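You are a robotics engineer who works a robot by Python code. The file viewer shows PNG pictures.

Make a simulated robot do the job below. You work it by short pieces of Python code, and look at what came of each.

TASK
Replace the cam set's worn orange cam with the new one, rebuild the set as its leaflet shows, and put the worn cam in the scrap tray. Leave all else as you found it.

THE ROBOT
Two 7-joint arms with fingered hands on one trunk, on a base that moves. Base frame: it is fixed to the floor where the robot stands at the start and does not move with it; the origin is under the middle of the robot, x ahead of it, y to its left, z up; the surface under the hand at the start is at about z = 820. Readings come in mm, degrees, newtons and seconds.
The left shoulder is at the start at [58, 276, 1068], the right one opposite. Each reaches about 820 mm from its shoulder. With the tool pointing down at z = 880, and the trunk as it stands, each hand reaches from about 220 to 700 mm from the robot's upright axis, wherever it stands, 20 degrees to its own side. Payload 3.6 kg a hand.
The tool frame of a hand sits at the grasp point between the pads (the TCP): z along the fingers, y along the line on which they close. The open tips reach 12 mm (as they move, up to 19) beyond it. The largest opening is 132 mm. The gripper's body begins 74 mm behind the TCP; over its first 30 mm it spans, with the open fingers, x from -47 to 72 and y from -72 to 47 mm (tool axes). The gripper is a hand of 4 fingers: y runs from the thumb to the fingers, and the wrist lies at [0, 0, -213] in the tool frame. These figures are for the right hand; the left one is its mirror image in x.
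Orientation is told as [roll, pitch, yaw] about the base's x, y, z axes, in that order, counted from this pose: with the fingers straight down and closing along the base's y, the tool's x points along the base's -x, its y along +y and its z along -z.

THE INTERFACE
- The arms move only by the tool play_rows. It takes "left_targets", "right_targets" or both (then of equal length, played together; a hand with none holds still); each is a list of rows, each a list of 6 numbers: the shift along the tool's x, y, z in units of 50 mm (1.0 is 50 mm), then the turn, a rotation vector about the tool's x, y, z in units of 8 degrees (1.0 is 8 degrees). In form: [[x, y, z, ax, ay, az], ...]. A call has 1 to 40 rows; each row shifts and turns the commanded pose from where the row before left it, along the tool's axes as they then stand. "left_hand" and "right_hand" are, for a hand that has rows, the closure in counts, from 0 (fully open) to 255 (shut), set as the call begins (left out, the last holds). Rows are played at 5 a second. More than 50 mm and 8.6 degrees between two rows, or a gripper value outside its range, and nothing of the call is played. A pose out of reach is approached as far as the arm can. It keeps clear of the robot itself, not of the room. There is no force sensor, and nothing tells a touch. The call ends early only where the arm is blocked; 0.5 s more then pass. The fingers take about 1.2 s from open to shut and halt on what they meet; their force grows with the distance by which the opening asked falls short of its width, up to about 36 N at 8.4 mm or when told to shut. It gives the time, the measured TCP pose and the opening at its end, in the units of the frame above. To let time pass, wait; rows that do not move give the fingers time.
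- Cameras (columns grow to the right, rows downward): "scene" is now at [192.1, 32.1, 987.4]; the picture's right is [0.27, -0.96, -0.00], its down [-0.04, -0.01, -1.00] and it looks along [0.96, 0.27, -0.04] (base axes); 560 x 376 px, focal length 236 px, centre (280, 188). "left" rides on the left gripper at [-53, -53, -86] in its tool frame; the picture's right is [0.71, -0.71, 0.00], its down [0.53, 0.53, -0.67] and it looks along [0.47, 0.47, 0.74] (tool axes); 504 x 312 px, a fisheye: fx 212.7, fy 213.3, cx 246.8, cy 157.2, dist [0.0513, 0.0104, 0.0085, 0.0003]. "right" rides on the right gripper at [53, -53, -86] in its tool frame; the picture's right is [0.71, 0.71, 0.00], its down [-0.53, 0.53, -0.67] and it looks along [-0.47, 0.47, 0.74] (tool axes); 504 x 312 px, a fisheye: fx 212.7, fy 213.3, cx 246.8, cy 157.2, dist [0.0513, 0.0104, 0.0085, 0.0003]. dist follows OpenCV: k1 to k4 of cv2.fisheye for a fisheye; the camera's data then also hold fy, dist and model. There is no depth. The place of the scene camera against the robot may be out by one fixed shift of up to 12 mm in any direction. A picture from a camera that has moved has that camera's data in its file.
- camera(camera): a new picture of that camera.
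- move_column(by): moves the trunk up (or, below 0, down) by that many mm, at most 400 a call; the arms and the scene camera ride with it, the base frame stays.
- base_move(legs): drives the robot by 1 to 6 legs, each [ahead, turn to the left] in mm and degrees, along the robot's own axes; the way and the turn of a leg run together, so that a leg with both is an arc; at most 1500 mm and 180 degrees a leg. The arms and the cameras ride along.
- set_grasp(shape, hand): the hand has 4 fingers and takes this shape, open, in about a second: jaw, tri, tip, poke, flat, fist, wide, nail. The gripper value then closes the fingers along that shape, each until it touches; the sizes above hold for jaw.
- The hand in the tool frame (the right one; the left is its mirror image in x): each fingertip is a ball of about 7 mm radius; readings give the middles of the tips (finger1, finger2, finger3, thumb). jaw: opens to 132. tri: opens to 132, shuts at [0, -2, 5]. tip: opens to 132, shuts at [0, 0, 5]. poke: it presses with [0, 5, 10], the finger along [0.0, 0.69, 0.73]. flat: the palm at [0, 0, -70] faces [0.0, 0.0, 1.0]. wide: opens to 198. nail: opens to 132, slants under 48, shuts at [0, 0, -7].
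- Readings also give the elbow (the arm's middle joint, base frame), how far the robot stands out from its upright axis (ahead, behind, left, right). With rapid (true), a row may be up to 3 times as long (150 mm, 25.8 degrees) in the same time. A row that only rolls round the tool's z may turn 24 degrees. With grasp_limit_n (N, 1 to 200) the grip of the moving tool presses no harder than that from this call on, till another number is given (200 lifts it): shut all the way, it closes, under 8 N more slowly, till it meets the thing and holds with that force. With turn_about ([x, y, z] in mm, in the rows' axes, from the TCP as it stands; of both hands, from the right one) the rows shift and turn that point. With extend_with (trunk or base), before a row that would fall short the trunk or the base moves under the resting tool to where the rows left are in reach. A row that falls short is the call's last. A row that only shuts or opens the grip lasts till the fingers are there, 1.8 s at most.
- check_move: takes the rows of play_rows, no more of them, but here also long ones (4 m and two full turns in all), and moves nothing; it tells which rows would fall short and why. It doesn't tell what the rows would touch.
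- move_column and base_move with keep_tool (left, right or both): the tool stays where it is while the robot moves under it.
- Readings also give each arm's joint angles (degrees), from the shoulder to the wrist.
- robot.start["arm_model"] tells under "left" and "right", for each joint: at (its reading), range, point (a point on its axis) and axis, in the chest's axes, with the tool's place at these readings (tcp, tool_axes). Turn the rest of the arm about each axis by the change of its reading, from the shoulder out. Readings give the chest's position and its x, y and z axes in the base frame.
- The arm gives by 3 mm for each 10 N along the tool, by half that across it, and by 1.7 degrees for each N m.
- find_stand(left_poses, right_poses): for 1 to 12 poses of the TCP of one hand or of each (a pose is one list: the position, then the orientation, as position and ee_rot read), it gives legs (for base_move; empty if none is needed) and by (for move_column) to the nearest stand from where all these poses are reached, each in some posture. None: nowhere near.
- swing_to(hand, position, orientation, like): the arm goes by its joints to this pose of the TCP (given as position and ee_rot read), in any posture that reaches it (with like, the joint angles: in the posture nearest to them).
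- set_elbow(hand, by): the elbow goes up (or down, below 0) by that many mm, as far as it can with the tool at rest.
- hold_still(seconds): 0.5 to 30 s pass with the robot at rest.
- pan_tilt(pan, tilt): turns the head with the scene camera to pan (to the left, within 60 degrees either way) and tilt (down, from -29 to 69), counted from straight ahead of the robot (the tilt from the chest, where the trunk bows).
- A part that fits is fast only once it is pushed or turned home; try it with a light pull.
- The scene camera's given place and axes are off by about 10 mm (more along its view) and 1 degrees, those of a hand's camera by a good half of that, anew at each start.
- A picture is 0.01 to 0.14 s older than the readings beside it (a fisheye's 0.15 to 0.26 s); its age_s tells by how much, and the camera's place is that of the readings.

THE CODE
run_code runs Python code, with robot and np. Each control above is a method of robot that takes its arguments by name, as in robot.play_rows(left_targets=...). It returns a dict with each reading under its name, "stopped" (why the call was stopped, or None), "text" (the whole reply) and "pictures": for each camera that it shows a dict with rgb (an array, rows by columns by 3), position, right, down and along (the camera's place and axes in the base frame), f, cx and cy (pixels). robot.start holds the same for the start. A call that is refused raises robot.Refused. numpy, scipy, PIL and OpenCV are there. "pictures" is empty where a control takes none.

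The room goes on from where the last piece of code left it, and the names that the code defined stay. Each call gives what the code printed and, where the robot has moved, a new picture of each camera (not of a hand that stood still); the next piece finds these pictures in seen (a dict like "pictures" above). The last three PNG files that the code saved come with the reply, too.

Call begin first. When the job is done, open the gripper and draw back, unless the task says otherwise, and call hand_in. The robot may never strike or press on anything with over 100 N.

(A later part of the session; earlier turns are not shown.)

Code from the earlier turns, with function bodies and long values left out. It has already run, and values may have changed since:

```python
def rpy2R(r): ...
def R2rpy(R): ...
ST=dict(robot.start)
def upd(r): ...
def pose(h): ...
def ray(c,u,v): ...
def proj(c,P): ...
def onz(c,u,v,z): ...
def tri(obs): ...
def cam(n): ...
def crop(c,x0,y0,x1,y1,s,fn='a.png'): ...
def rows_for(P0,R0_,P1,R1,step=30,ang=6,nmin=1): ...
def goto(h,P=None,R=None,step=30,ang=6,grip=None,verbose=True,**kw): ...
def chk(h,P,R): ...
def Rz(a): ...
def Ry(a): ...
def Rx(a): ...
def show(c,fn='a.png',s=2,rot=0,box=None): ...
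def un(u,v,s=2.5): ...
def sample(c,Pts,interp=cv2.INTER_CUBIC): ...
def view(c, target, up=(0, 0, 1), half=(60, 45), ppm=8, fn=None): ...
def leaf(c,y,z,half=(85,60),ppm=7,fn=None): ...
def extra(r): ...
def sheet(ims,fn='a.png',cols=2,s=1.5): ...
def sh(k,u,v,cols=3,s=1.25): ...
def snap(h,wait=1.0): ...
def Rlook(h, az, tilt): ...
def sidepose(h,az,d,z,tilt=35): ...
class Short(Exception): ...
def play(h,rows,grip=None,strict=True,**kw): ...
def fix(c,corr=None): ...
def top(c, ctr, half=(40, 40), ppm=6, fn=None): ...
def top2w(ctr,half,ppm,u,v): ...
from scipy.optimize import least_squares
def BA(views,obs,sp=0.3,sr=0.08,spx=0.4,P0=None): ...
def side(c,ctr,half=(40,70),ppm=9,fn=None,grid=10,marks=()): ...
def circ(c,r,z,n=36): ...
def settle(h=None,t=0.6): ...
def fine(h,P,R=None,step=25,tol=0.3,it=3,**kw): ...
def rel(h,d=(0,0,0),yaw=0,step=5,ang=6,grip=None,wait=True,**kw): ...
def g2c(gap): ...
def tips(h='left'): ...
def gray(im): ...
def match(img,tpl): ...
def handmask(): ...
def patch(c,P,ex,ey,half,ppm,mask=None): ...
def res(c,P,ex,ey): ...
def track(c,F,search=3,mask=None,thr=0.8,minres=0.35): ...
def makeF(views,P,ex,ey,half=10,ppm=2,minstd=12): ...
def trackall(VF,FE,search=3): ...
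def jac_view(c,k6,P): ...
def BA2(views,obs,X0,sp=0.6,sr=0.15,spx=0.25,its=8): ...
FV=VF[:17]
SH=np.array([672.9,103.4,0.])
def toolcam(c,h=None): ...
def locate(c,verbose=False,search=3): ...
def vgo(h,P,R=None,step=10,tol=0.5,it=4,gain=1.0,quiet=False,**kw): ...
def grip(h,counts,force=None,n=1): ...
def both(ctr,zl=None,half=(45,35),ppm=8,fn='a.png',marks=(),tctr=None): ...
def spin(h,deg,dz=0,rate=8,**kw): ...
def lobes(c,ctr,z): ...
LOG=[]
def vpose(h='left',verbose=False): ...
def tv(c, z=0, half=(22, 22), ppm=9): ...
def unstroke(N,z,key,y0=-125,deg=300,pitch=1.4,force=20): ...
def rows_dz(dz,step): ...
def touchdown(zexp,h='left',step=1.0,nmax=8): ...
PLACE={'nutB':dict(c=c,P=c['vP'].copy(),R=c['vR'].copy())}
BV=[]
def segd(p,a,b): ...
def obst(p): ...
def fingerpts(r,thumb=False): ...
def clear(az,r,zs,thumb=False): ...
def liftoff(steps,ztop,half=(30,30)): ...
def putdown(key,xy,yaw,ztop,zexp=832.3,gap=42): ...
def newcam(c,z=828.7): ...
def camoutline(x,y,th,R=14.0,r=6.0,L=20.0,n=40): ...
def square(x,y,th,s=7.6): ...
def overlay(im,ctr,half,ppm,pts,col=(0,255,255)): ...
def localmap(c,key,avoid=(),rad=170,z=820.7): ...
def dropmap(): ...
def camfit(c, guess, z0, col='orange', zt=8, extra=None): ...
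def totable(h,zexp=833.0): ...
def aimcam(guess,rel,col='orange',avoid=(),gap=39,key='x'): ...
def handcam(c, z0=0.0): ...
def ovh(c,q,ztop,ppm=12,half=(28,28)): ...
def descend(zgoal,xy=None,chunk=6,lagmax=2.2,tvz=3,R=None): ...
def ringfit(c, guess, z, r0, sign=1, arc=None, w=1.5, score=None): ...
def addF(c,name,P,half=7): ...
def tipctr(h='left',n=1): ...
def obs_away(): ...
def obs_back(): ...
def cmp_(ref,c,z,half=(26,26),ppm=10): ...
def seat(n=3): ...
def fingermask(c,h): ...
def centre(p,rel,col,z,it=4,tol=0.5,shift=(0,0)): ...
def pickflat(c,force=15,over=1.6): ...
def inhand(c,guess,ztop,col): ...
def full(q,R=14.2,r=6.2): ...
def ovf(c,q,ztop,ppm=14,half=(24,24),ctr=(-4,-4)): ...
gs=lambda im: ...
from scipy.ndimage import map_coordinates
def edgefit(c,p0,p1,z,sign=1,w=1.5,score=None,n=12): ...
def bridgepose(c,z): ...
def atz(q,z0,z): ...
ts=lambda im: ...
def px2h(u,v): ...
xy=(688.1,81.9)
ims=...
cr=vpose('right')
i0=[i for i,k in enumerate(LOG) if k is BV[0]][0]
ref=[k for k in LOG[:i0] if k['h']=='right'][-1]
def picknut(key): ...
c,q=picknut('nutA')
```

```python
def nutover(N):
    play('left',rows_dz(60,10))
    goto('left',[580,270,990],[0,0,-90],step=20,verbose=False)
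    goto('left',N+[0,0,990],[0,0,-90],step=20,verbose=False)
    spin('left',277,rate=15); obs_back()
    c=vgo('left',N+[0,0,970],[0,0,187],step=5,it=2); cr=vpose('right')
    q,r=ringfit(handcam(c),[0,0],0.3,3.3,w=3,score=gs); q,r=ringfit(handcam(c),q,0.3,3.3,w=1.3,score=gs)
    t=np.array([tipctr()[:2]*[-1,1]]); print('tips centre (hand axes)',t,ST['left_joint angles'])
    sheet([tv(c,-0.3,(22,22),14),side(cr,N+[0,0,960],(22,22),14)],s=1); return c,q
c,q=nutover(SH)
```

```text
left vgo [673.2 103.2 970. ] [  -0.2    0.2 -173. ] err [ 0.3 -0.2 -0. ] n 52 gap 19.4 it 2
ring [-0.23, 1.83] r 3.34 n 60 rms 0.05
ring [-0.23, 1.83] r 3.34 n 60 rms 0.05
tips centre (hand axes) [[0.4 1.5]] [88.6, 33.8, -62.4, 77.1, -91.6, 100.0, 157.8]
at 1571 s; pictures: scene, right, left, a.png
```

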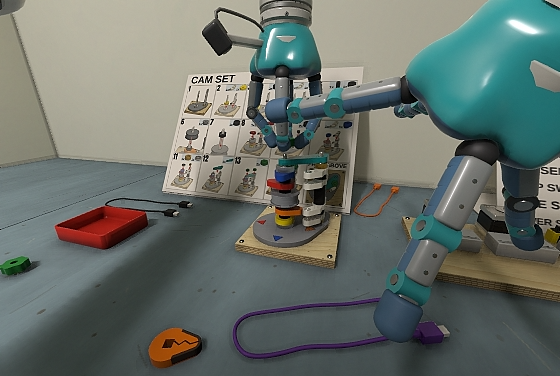

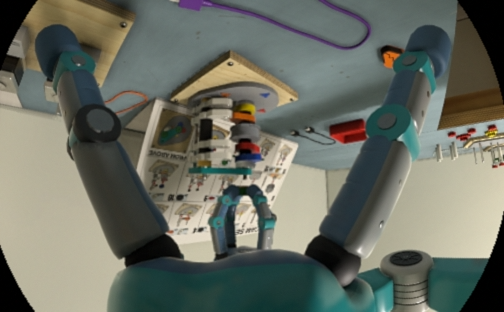

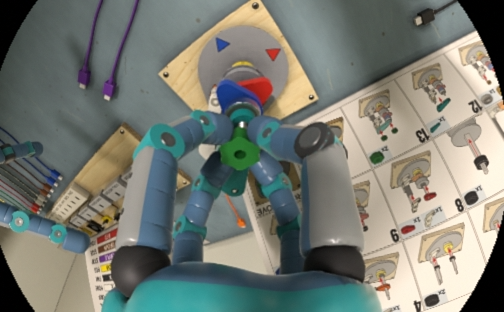

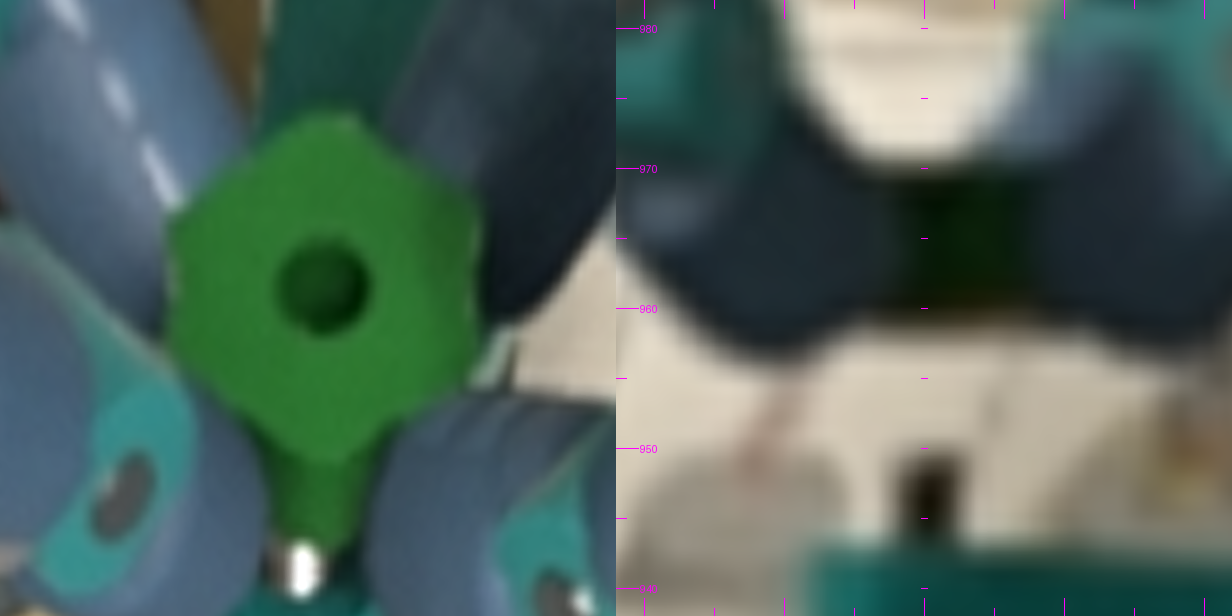

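```python
xy=(673.05,105.0)
c=vgo('left',np.r_[xy,964],[0,0,187],step=3,it=5,tol=0.35)
c,lag=descend(957,xy,chunk=1.2,lagmax=1.7); cr=vpose('right')
sheet([tv(c,-0.3,(22,22),12),side(cr,SH+[0,0,952],(22,22),12)],s=1); print(ST['left_fingertips'])
```

```text
left vgo [673.3 105.1 963.8] [   0.3    0.2 -173. ] err [ 0.2  0.1 -0.2] n 52 gap 19.3 it 1
RESISTS
[([673.3, 104.5, 962.9], 0.3), ([673.2, 104.6, 960.6], 0.0), ([673.1, 104.8, 960.5], 1.1), ([673.1, 104.8, 960.3], 2.1)]
[[-15.2, 0.8, 3.8], [0.2, 17.3, 2.9], [14.4, 0.3, 4.0], [0.1, -13.5, 4.3]]
at 1579 s; pictures: scene, left, a.png
```

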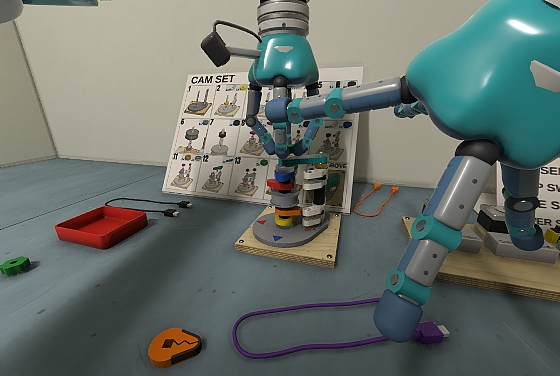

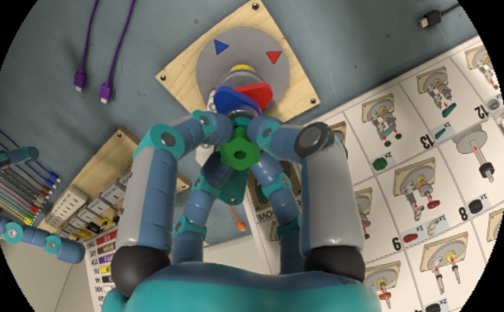

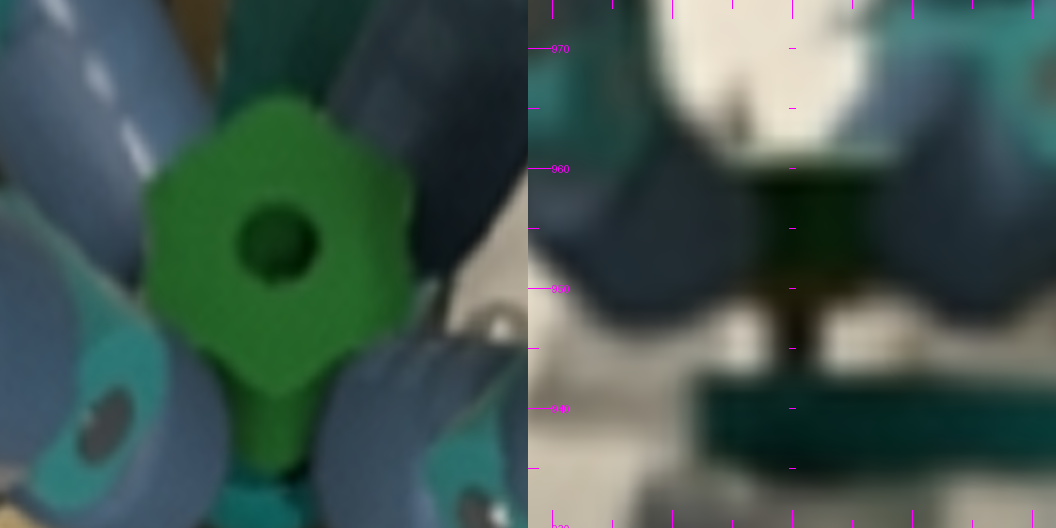

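```python
a=vpose(); spin('left',-300,dz=-0.7,rate=8,turn_about=[-0.05,1.65,0]); b=vpose(); cr=vpose('right'); print(a['vP'],b['vP'],R2rpy(b['vR']),ST['left_fingertips'])
play('left',rows_dz(5,1)); settle(); c=vpose(); print('pulled',c['vP']); cr2=vpose('right')
sheet([tv(b,-0.3,(22,22),10),side(cr,SH+[0,0,952],(22,22),10),tv(c,-0.3,(22,22),10),side(cr2,SH+[0,0,952],(22,22),10)],cols=4,s=1)
```

```text
[673.1 104.8 960.3] [671.7 104.  959.1] [   0.2   -0.3 -112.8] [[-15.2, 0.8, 3.8], [0.2, 17.3, 2.9], [14.4, 0.3, 4.0], [-0.4, -13.9, 5.2]]
pulled [671.8 103.8 960.2]
at 1589 s; pictures: scene, left, a.png
```

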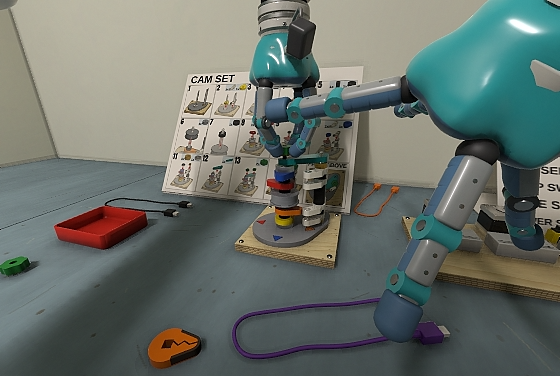

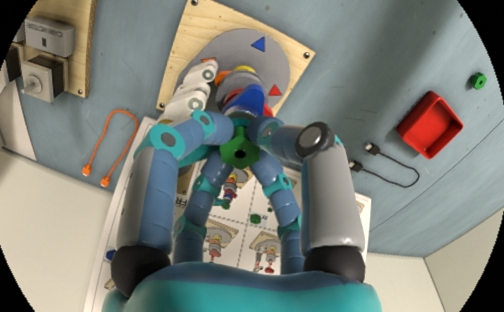

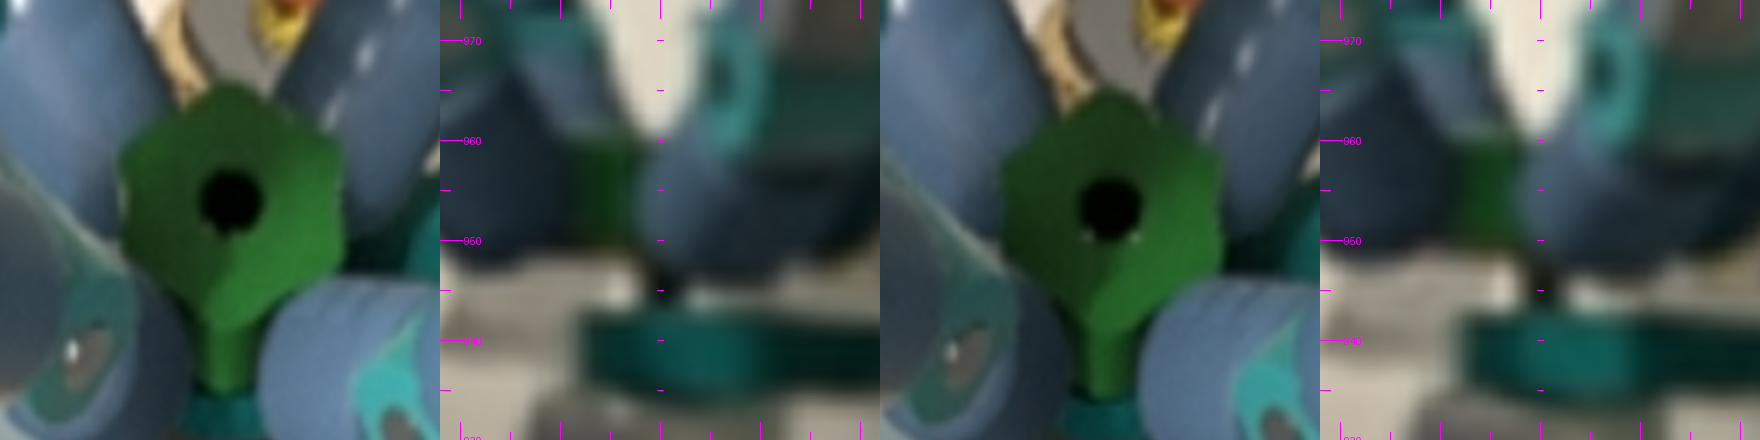

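```python
def lobe(c,z=0.0):
    hc=handcam(c); g=lambda im:(im[...,1]-(im[...,0]+im[...,2])/2)/(im[...,1]+(im[...,0]+im[...,2])/2+1)
    import io,contextlib
    with contextlib.redirect_stdout(io.StringIO()):
        q,r=ringfit(hc,[0,0.5],z,3.3,w=3,score=gs); q,r=ringfit(hc,q,z,3.3,w=1.3,score=gs)
    sc=g(c['rgb'].astype(np.float32)); an=np.arange(135-90,135+90,2.0); rr=np.arange(8.5,14.5,.1); ext=[]
    for a_ in np.radians(an):
        uv=proj(hc,np.c_[q[0]+rr*np.cos(a_),q[1]+rr*np.sin(a_),np.full(len(rr),z)]); v=map_coordinates(sc,uv[:,::-1].T,order=1); ext.append(8.5+0.1*np.clip((v-0.08)/0.2,0,1).sum())
    ext=np.array(ext); A=np.c_[np.cos(np.radians(6*an)),np.sin(np.radians(6*an)),np.ones(len(an)),np.cos(np.radians(an)),np.sin(np.radians(an))]; k=np.linalg.lstsq(A,ext,rcond=None)[0]
    return (np.degrees(np.arctan2(k[1],k[0]))/6-135+30)%60-30,np.hypot(k[0],k[1]),q
print(lobe(a),lobe(b))
DOWN={'A':300,'B':0}
def instroke(N,z,key,y0=187,deg=300,seg=30,force=20):
    vgo('left',N+[0,0,z],[0,0,y0],step=5,tol=0.5,it=3)
    grip('left',255,force); a=vpose(); l0=lobe(a)[0]; off=tipctr(); out=[]; tight=False
    for i in range(deg//seg):
        spin('left',-seg,dz=-seg/360,rate=8,turn_about=[float(off[0]),float(off[1]),0]); c=vpose(); l=lobe(c); sl=(l[0]-l0+30)%60-30
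        out.append((round(sl,1),round(l[1],2),round(c['vP'][2],1))); DOWN[key]+=seg
        if abs(sl)>7: tight=True; break
    print('down',DOWN[key],[tuple(map(float,o)) for o in out])
    return tight,a,c,(i+1)*seg
play('left',rows_dz(-2.5,1.5)); settle(); grip('left',g2c(35)); spin('left',300,rate=20)
SHN=np.array([673.1,103.5,0]); ims=[]
for k in range(2):
    t,a,c,d=instroke(SHN,960.9-DOWN['A']/360,'A',seg=60 if k==0 else 20)
    cr=vpose('right'); ims+=[tv(a,0,ppm=7),tv(c,0,ppm=7),side(cr,SH+[0,0,950],(22,22),7)]
    if t: break
    grip('left',g2c(35)); spin('left',d,rate=20)
sheet(ims,cols=6,s=1); print(t)
```

```text
(np.float64(0.24321064081655663), np.float64(0.7142017989603711), array([-0.6,  2.2])) (np.float64(0.27182519838308394), np.float64(0.6248087953571765), array([-0.7,  2.3]))
gap 35.8 [[-24.1, -0.1, 4.7], [0.6, 24.8, 4.1], [23.8, 0.1, 4.9], [0.5, -24.0, 4.8]]
left vgo [673.3 103.7 960.7] [   0.1    0.  -173.3] err [0.2 0.2 0.6] n 49 gap 35.8 it 2
gap 21.6 [[-16.2, 0.3, 4.3], [0.2, 16.7, 3.8], [15.3, -1.0, 3.8], [-0.1, -14.4, 4.4]]
down 600 [(4.4, 0.41, 959.9), (4.3, 0.59, 959.9), (-2.0, 0.53, 959.7), (-4.7, 0.44, 959.8), (0.0, 0.44, 959.2)]
gap 35.5 [[-23.7, -0.3, 5.7], [0.1, 24.2, 4.4], [25.2, -0.1, 4.6], [0.0, -23.9, 4.9]]
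left vgo [673.3 103.4 959.8] [  -0.     0.1 -173. ] err [ 0.2 -0.1  0.6] n 48 gap 35.5 it 2
gap 19.5 [[-16.4, 0.1, 4.7], [0.3, 15.8, 3.9], [15.9, -0.6, 4.2], [-0.7, -14.2, 3.6]]
down 640 [(1.0, 0.78, 959.1), (9.8, 0.7, 959.2)]
True
at 1631 s; pictures: scene, left, a.png
```

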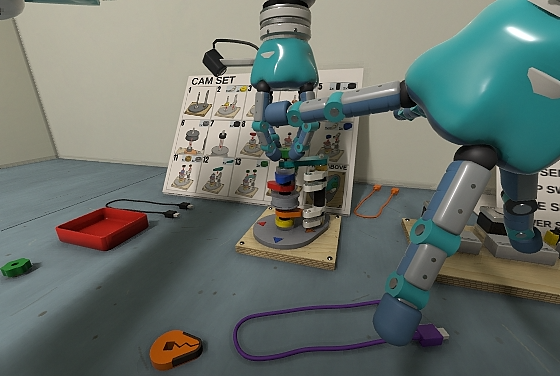

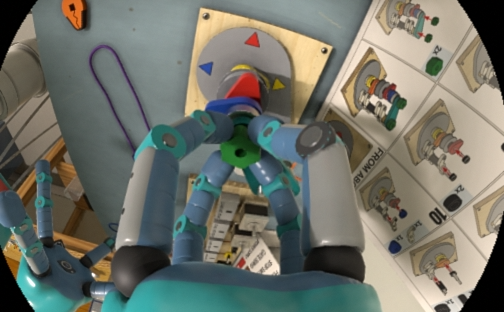

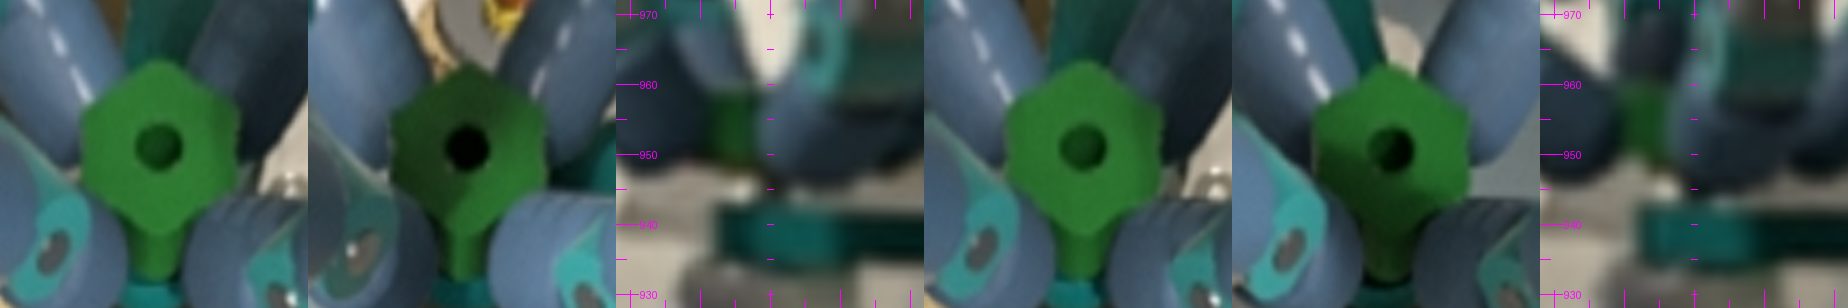

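```python
import io,contextlib
def lobe(c,z=0.0):
    hc=handcam(c); im=c['rgb'].astype(np.float32); sc=(im[...,1]-np.maximum(im[...,0],im[...,2]))/(im[...,1]+8)
    with contextlib.redirect_stdout(io.StringIO()):
        q,r=ringfit(hc,[0,0.5],z,3.3,w=3,score=gs); q,r=ringfit(hc,q,z,3.3,w=1.3,score=gs)
    an=np.arange(135-90,135+90,2.0); rr=np.arange(8.0,14.5,.1); ext=[]
    for a_ in np.radians(an):
        uv=proj(hc,np.c_[q[0]+rr*np.cos(a_),q[1]+rr*np.sin(a_),np.full(len(rr),z)]); v=map_coordinates(sc,uv[:,::-1].T,order=1); k=np.argmax(v<0.45*v[:6].mean()); ext.append(rr[k] if k else np.nan)
    ext=np.array(ext); ok=~np.isnan(ext); A=np.c_[np.cos(np.radians(6*an)),np.sin(np.radians(6*an)),np.ones(len(an)),np.cos(np.radians(an)),np.sin(np.radians(an))][ok]
    k=least_squares(lambda k:A@k-ext[ok],[0,0,11,0,0],loss='soft_l1',f_scale=.2).x
    return (np.degrees(np.arctan2(k[1],k[0]))/6-135+30)%60-30,np.hypot(k[0],k[1]),q
print([round(lobe(k)[0],1) for k in LOG[-16:] if k['h']=='left'])
ims=[];off=tipctr()
for i in range(10):
    spin('left',-26,dz=-26/360,rate=8,turn_about=[float(off[0]),float(off[1]),0]); c=vpose(); l=lobe(c); DOWN['A']+=26; ims.append(tv(c,0,(18,18),8)); print(DOWN['A'],round(l[0],1),round(l[1],2),c['vP'],R2rpy(c['vR'])[2])
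    if i>0 and abs(l[0])>12: break
sheet(ims,cols=5,s=1)
```

```text
[np.float64(-1.0), np.float64(0.8), np.float64(0.1), np.float64(3.4), np.float64(1.9), np.float64(-0.4), np.float64(-3.8), np.float64(-1.6), np.float64(-2.0), np.float64(-1.5), np.float64(-0.6), np.float64(-1.3), np.float64(-2.7), np.float64(4.6)]
666 1.3 0.53 [674.2 103.3 959.1] 120.81633906832643
692 -1.9 0.56 [674.2 103.  959.4] 94.7957537301568
718 1.6 0.65 [674.  102.7 959.5] 68.81393740863078
744 -1.0 0.68 [673.8 101.6 958.8] 42.906241978763056
770 0.3 0.79 [673.4 102.  959.1] 16.665652141893744
796 -0.9 0.77 [673. 102. 959.] -9.24109780514091
822 -1.6 0.62 [672.5 102.2 958.9] -35.20159663039685
848 -5.3 0.56 [672.1 102.7 958.9] -61.217591078277366
874 -2.0 0.55 [672.1 103.2 958.9] -86.92021198232732
900 -2.7 0.55 [672.7 103.7 958.5] -113.13849882276762
at 1650 s; pictures: scene, left, a.png
```

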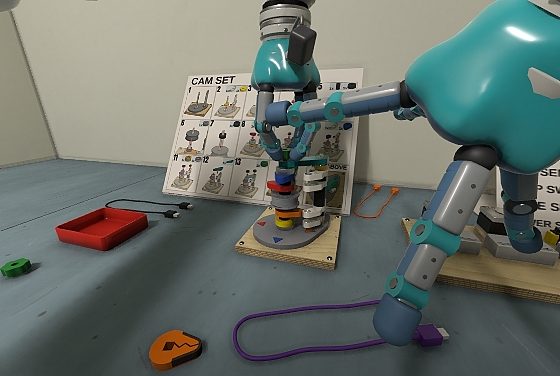

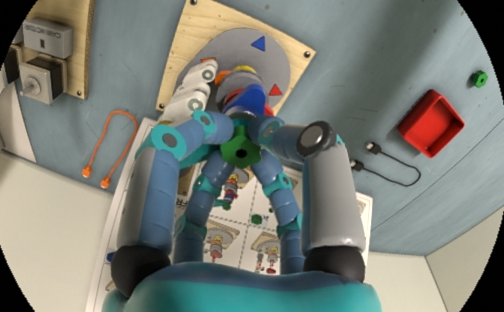

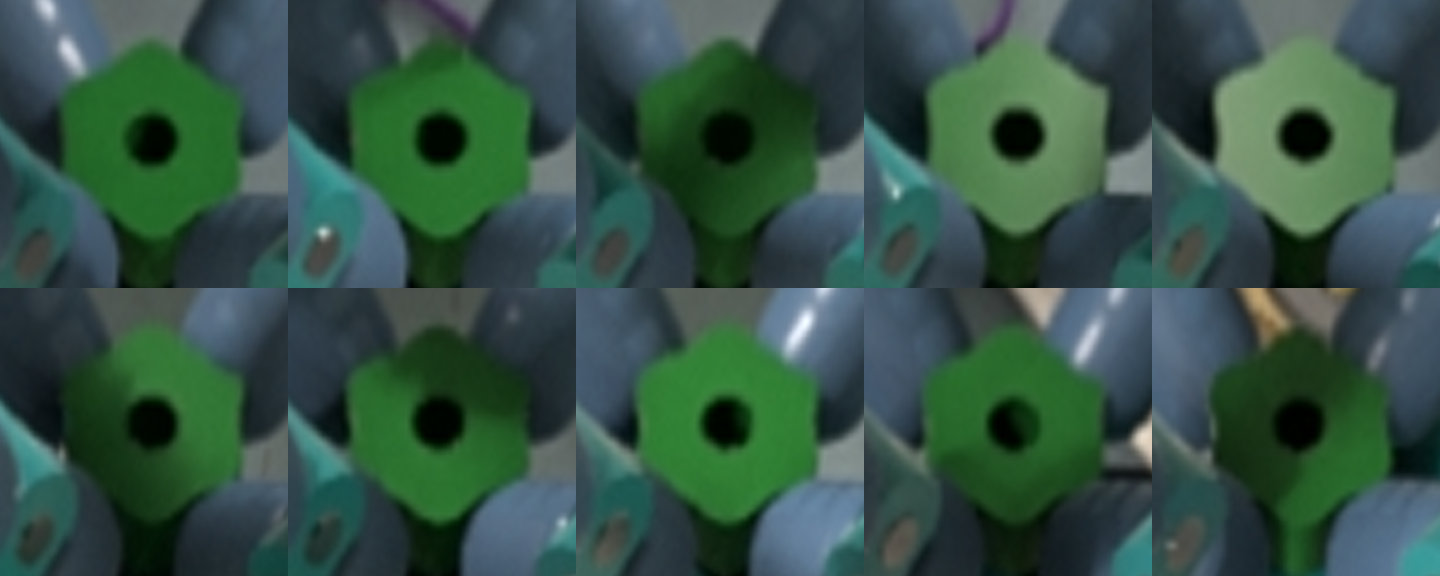

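```python
def instroke(N,z,key,y0=187,deg=300,seg=20,force=20,thr=11):
    vgo('left',N+[0,0,z],[0,0,y0],step=5,tol=0.5,it=3)
    grip('left',255,force); a=vpose(); l0=lobe(a)[0]; off=tipctr(); out=[]; tight=False; cs=[a]
    for i in range(deg//seg):
        spin('left',-seg,dz=-seg/360,rate=7,turn_about=[float(off[0]),float(off[1]),0]); c=vpose(); cs.append(c); l=lobe(c); sl=(l[0]-l0+30)%60-30
        out.append((round(sl),round(c['vP'][2],1))); DOWN[key]+=seg
        if abs(sl)>thr: tight=True; break
    print('down',DOWN[key],'l0 %.1f'%l0,[tuple(map(float,o)) for o in out])
    return tight,cs,(i+1)*seg
grip('left',g2c(35)); spin('left',300,rate=20)
for k in range(2):
    t,cs,d=instroke(SHN,960.9-DOWN['A']/360,'A')
    if t: break
    grip('left',g2c(35)); spin('left',d,rate=20)
cr=vpose('right')
sheet([tv(k,0,(18,18),8) for k in cs[-5:]]+[side(cr,SH+[0,0,950],(18,18),8)],cols=6,s=1); print(t)
```

```text
gap 35.4 [[-24.0, -0.4, 5.4], [1.0, 25.0, 5.1], [24.3, -0.5, 5.9], [-0.2, -23.9, 4.6]]
left vgo [673.4 103.7 959.1] [   0.1    0.2 -172.9] err [0.3 0.2 0.7] n 49 gap 35.4 it 1
gap 18.4 [[-16.2, -0.5, 5.0], [0.2, 16.1, 5.1], [16.1, -0.4, 4.5], [-0.2, -15.0, 5.0]]
down 1200 l0 1.8 [(-3.0, 958.2), (5.0, 958.2), (3.0, 958.0), (4.0, 958.2), (3.0, 958.8), (2.0, 958.6), (1.0, 958.7), (0.0, 958.6), (-2.0, 958.5), (-1.0, 958.8), (-1.0, 958.5), (-3.0, 958.6), (-3.0, 958.5), (1.0, 958.4), (-2.0, 958.5)]
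gap 35.3 [[-24.7, 0.1, 4.9], [0.6, 24.0, 4.4], [24.3, -0.5, 5.3], [-0.3, -23.3, 5.4]]
left vgo [673.4 103.6 957.3] [   0.2   -0.1 -172.9] err [ 0.3  0.1 -0.3] n 49 gap 35.3 it 2
gap 20.7 [[-16.1, 0.6, 5.2], [0.8, 15.8, 5.3], [14.9, 0.3, 4.4], [-0.2, -16.3, 3.9]]
down 1500 l0 0.9 [(-1.0, 956.9), (6.0, 956.9), (4.0, 956.8), (4.0, 956.9), (5.0, 957.4), (2.0, 957.0), (3.0, 957.8), (1.0, 957.1), (0.0, 957.2), (0.0, 957.4), (0.0, 957.2), (0.0, 957.1), (1.0, 957.1), (2.0, 956.9), (2.0, 956.8)]
gap 36.8 [[-24.6, 0.3, 4.8], [0.0, 24.7, 5.3], [23.7, 0.5, 4.6], [-0.6, -24.6, 5.5]]
False
at 1736 s; pictures: scene, left, a.png
```

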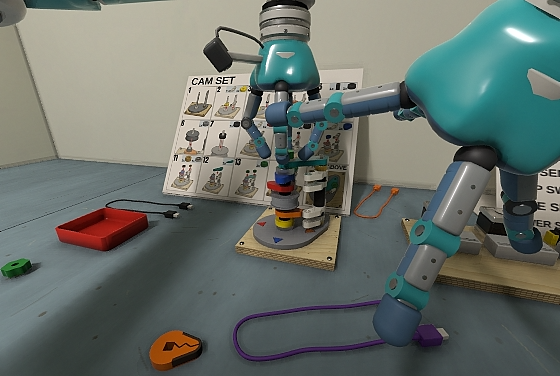

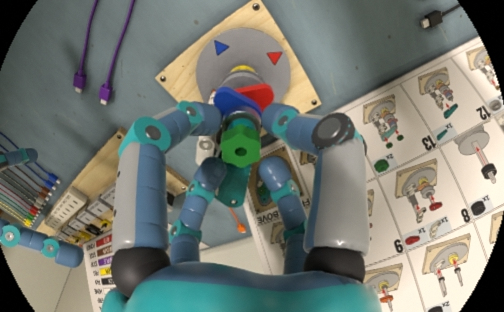

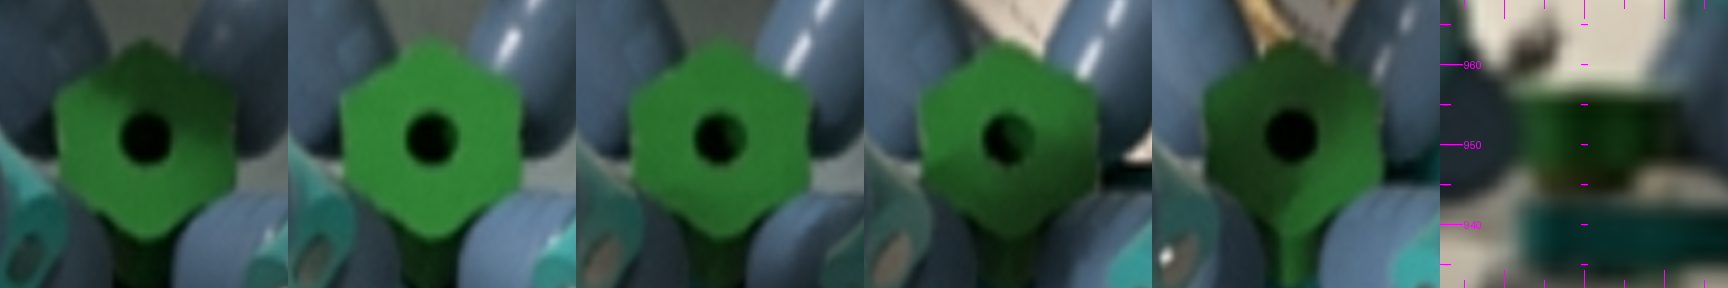

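```python
import inspect
import dis
z=max(960.9-DOWN['A']/360,955.5)
print(z)
t,cs,d=instroke(SHN,z,'A')
print(t,d,len(cs),type(cs[0]))
ims=[tv(k,0) for k in cs]
sheet(ims,cols=4,s=1.0)
```

```text
956.7333333333333
left vgo [673.3 103.4 957.1] [  -0.    -0.2 -173.1] err [ 0.2 -0.1  0.4] n 48 gap 36.8 it 1
gap 19.1 [[-15.9, -0.3, 5.2], [0.1, 16.4, 5.1], [16.5, 0.1, 5.1], [0.1, -14.8, 4.0]]
down 1800 l0 1.8 [(0.0, 956.2), (5.0, 956.6), (3.0, 956.3), (4.0, 956.5), (3.0, 956.9), (4.0, 957.0), (3.0, 956.1), (1.0, 956.5), (1.0, 956.6), (1.0, 956.4), (1.0, 956.5), (1.0, 956.3), (1.0, 956.3), (2.0, 956.0), (2.0, 956.0)]
False 300 16 <class 'dict'>
at 1768 s; pictures: scene, left, a.png
```

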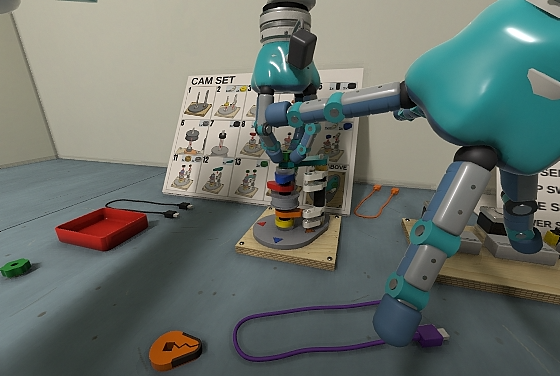

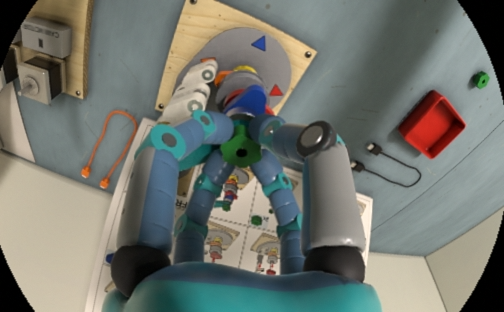

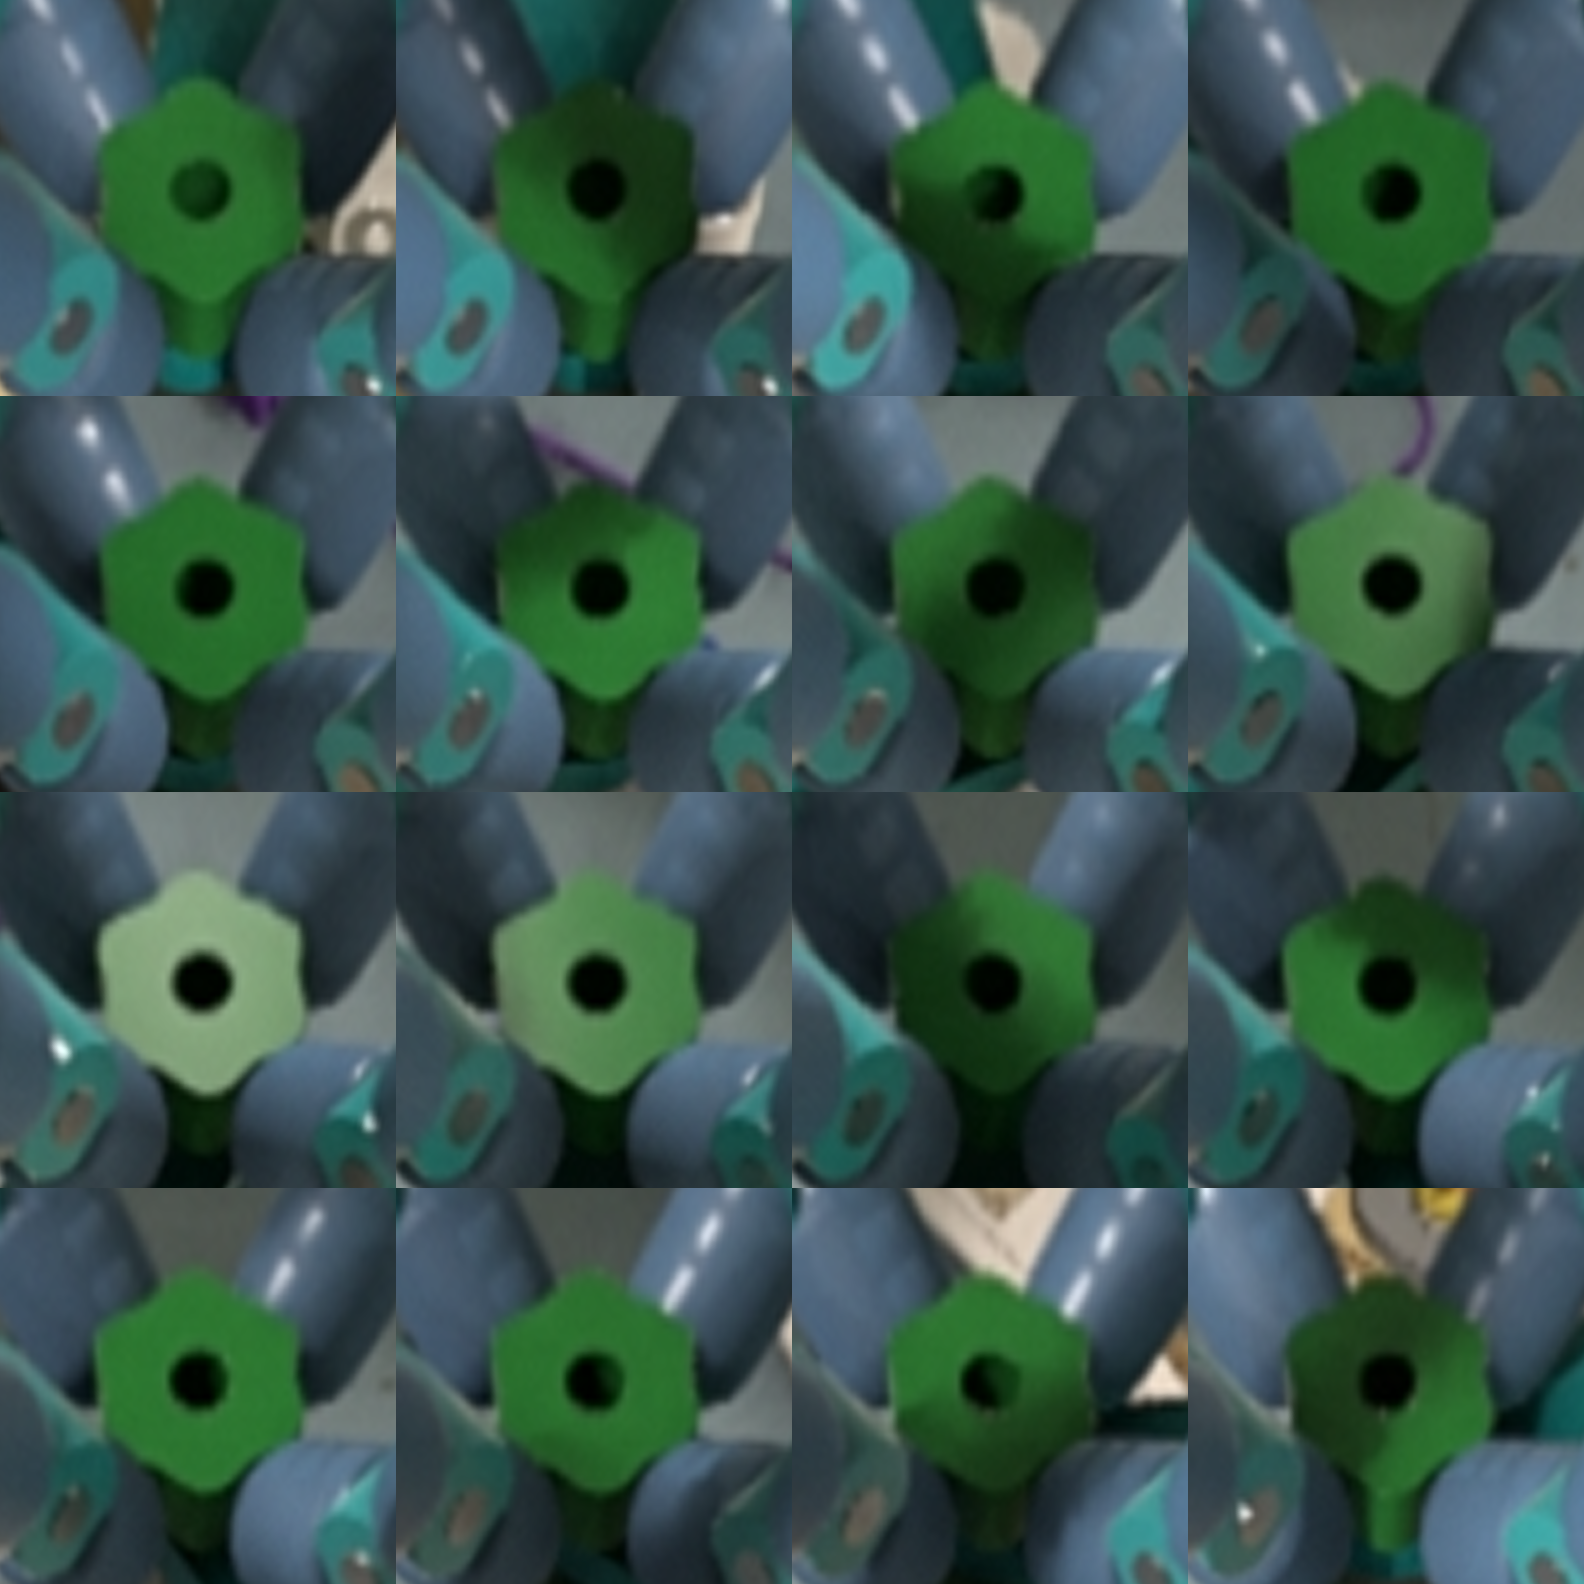

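```python
grip('left',g2c(35)); spin('left',d,rate=20)
cr=vpose('right')
print(type(FV), list(FV.keys()) if isinstance(FV,dict) else len(FV))
im=side(cr,(SHN[0],SHN[1],948),half=(30,22),ppm=14)
sheet([im],cols=1,s=1.2)
```

```text
gap 35.7 [[-23.8, -0.2, 4.5], [0.3, 23.8, 4.4], [23.9, -0.1, 5.1], [0.1, -24.4, 4.9]]
<class 'list'> 17
at 1774 s; pictures: scene, left, a.png
```

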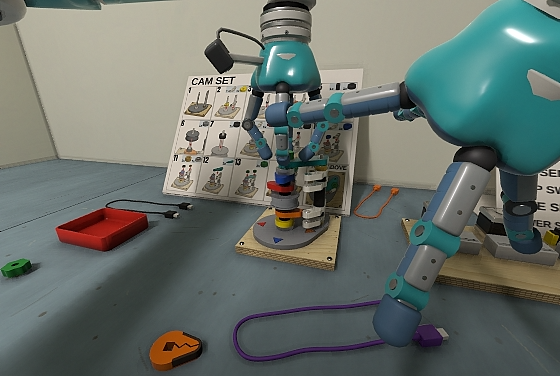

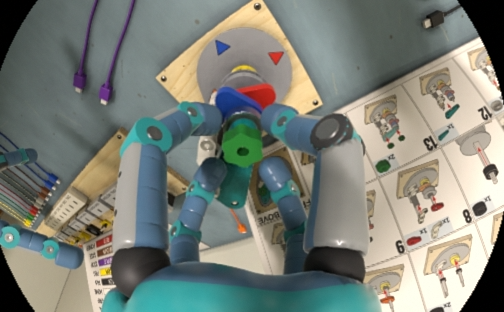

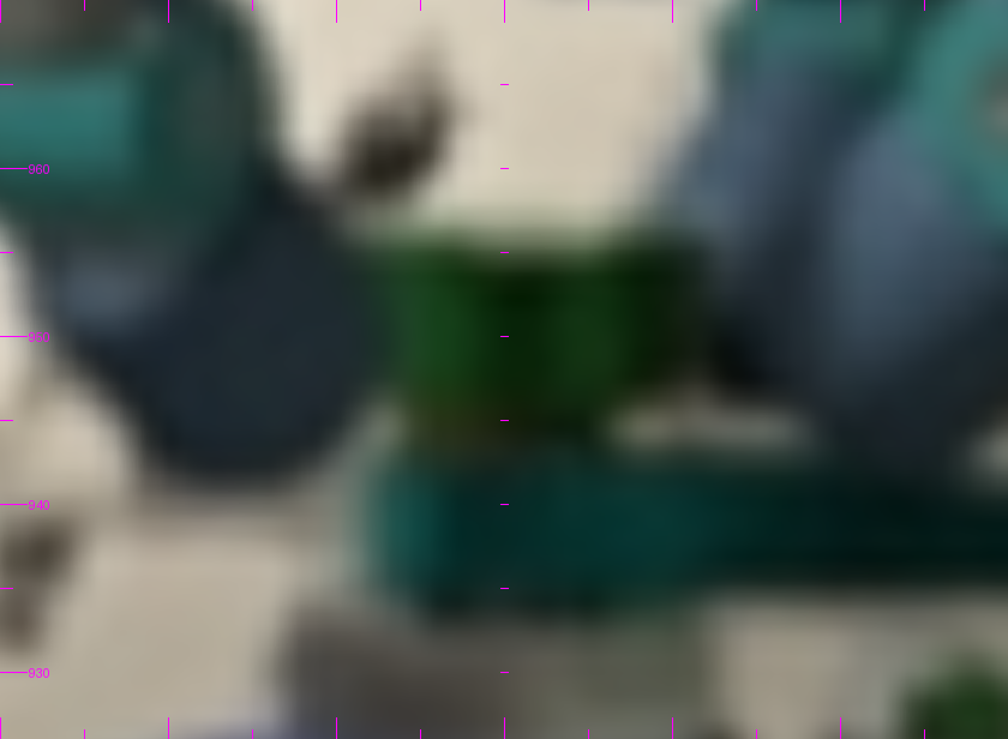

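```python
z=max(960.9-DOWN['A']/360,955.7)
print(z)
t,cs,d=instroke(SHN,z,'A')
print(t,d,len(cs))
ims=[tv(k,0) for k in cs[::2]]
sheet(ims,cols=4,s=0.8)
```

```text
955.9
left vgo [673.  103.5 955.4] [  -0.     0.2 -173.1] err [-0.1 -0.  -0.5] n 49 gap 35.6 it 3
gap 20.4 [[-15.4, 0.3, 4.6], [0.4, 15.9, 5.3], [16.0, 0.5, 3.6], [0.3, -15.7, 4.8]]
down 2100 l0 3.3 [(-1.0, 955.0), (4.0, 955.3), (2.0, 955.2), (2.0, 955.4), (2.0, 955.7), (1.0, 955.9), (0.0, 955.7), (-2.0, 955.3), (-1.0, 955.4), (-2.0, 955.6), (-1.0, 955.4), (-2.0, 955.5), (-1.0, 955.4), (10.0, 955.4), (16.0, 955.3)]
True 300 16
at 1808 s; pictures: scene, left, a.png
```

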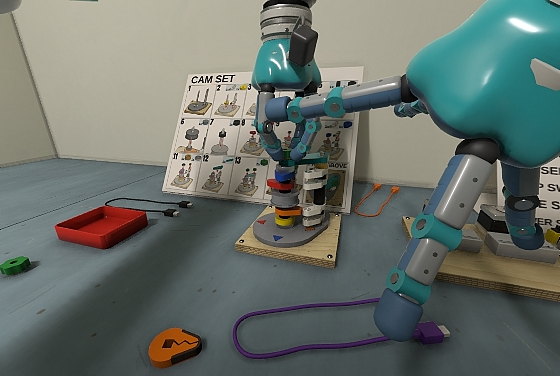

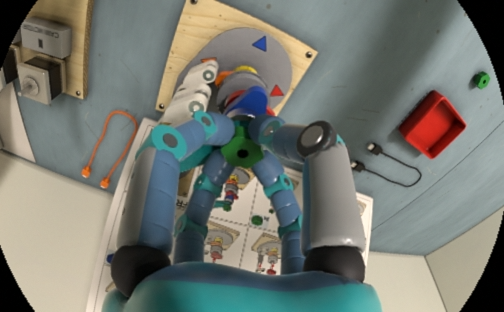

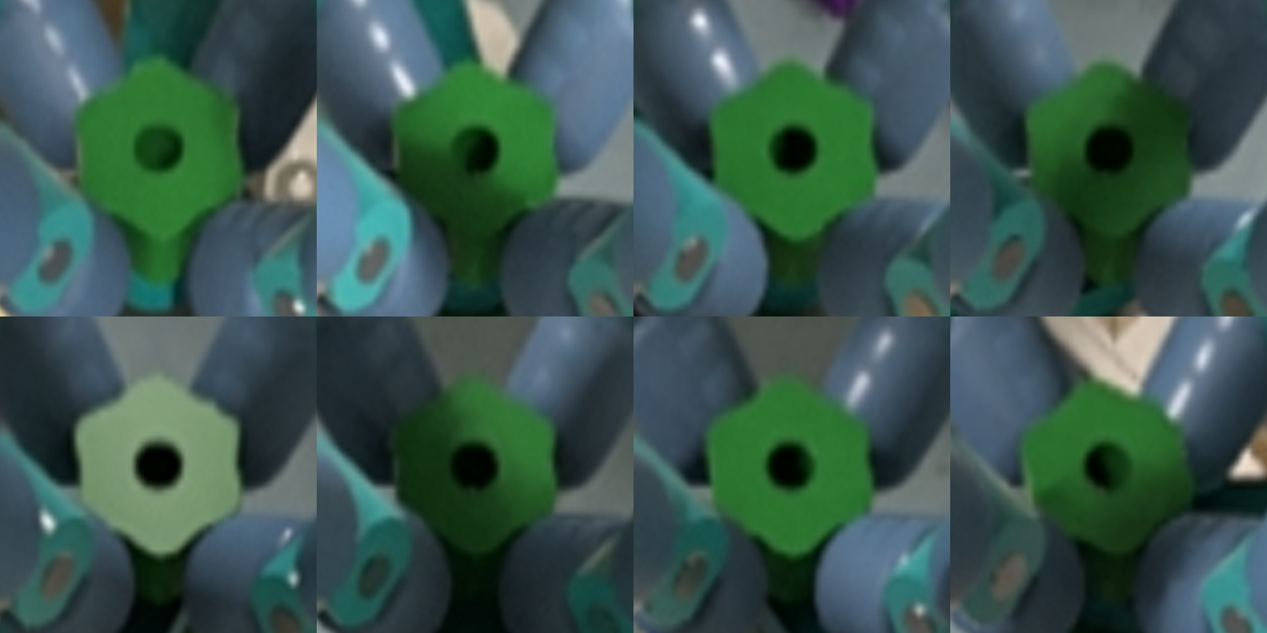

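```python
ims=[tv(k,0) for k in cs[-4:]]
grip('left',g2c(35))
c1=vpose('left'); ims.append(tv(c1,0))
spin('left',d,rate=20)
c2=vpose('left'); ims.append(tv(c2,0))
sheet(ims,cols=3,s=1.0,fn='b.png')
cr=vpose('right')
im=side(cr,(SHN[0],SHN[1],905),half=(50,60),ppm=8)
sheet([im],cols=1,s=1.0)
print(lobe(c1),lobe(c2))
```

```text
gap 34.9 [[-25.1, -0.3, 5.9], [-0.1, 23.7, 5.0], [24.2, 0.3, 5.5], [-0.2, -23.7, 4.7]]
(np.float64(18.662986454476282), np.float64(0.8485884025243625), array([-0.6, -0.2])) (np.float64(16.790147698641505), np.float64(0.7469320333188904), array([ 0.1, -0.8]))
at 1815 s; pictures: scene, left, b.png, a.png
```

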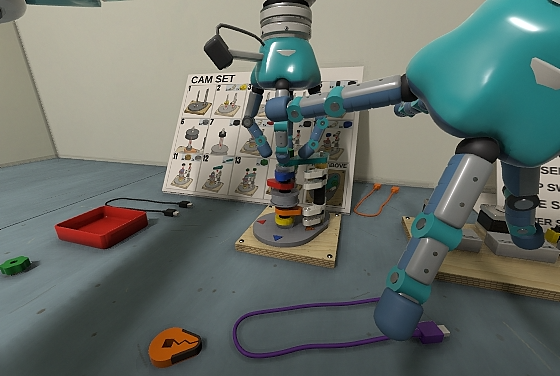

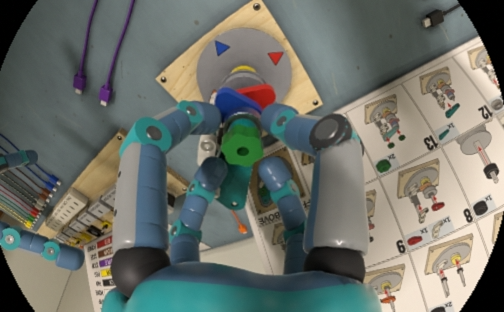

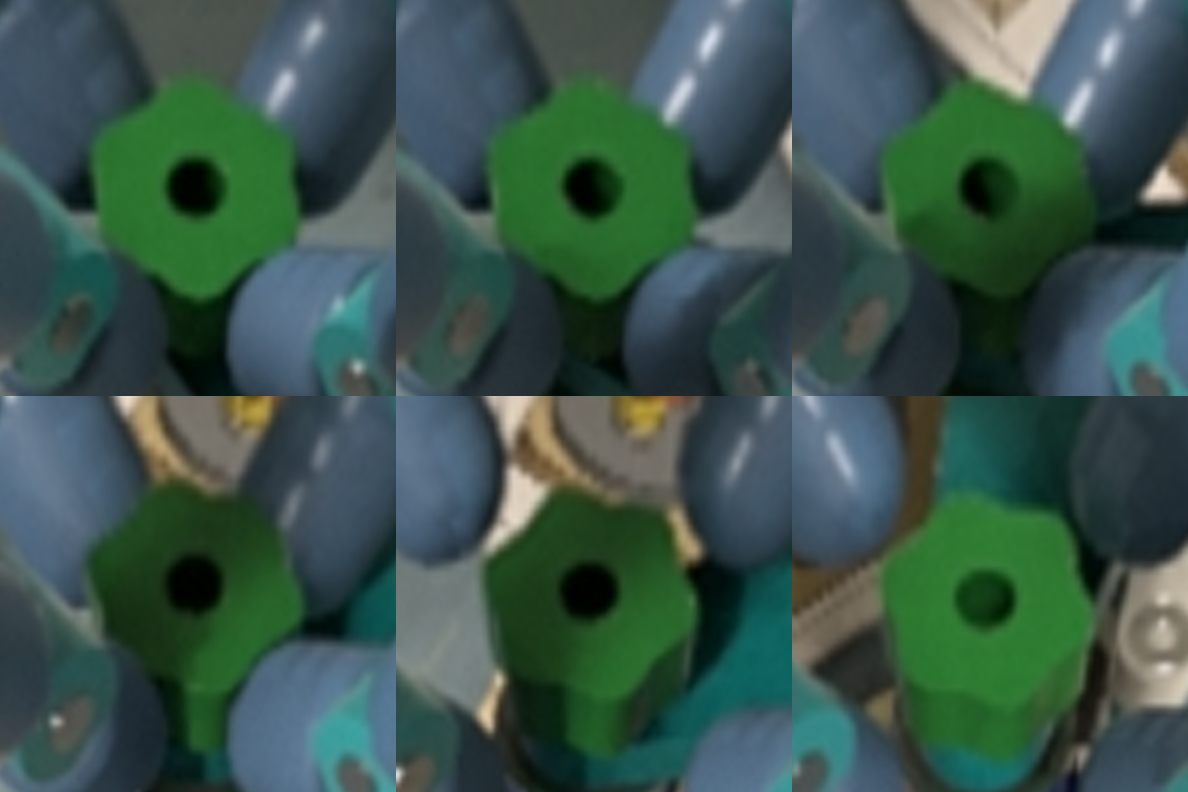

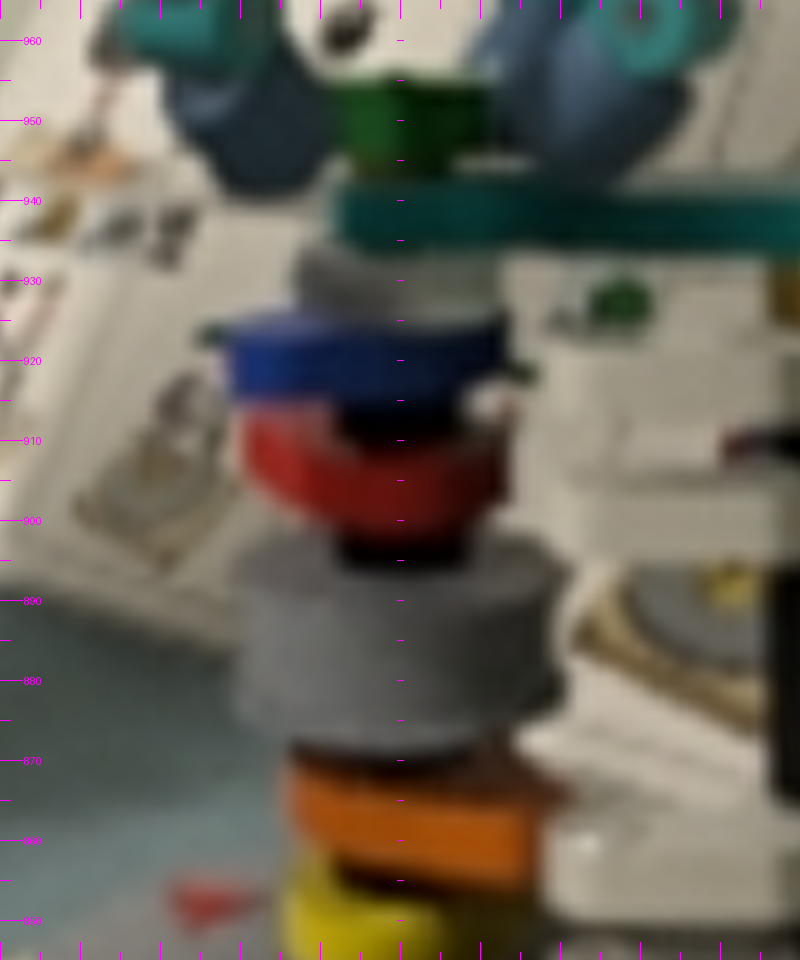

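```python
spin('left',-45,rate=15)
t,cs,d=instroke(SHN,955.6,'A',y0=142,deg=60,seg=10,thr=14)
print(t,d,len(cs))
ims=[tv(k,0) for k in cs]
sheet(ims,cols=4,s=0.9)
```

```text
left vgo [672.6 103.6 955.7] [  0.2   0.3 141.9] err [-0.5  0.1  0.1] n 40 gap 34.9 it 3
gap 18.7 [[-14.8, 0.2, 4.3], [0.4, 15.5, 4.9], [16.7, 0.3, 4.4], [0.4, -16.5, 4.9]]
down 2160 l0 5.1 [(3.0, 955.3), (4.0, 955.0), (5.0, 955.2), (6.0, 955.4), (6.0, 955.8), (9.0, 956.0)]
False 60 7
at 1833 s; pictures: scene, left, a.png
```

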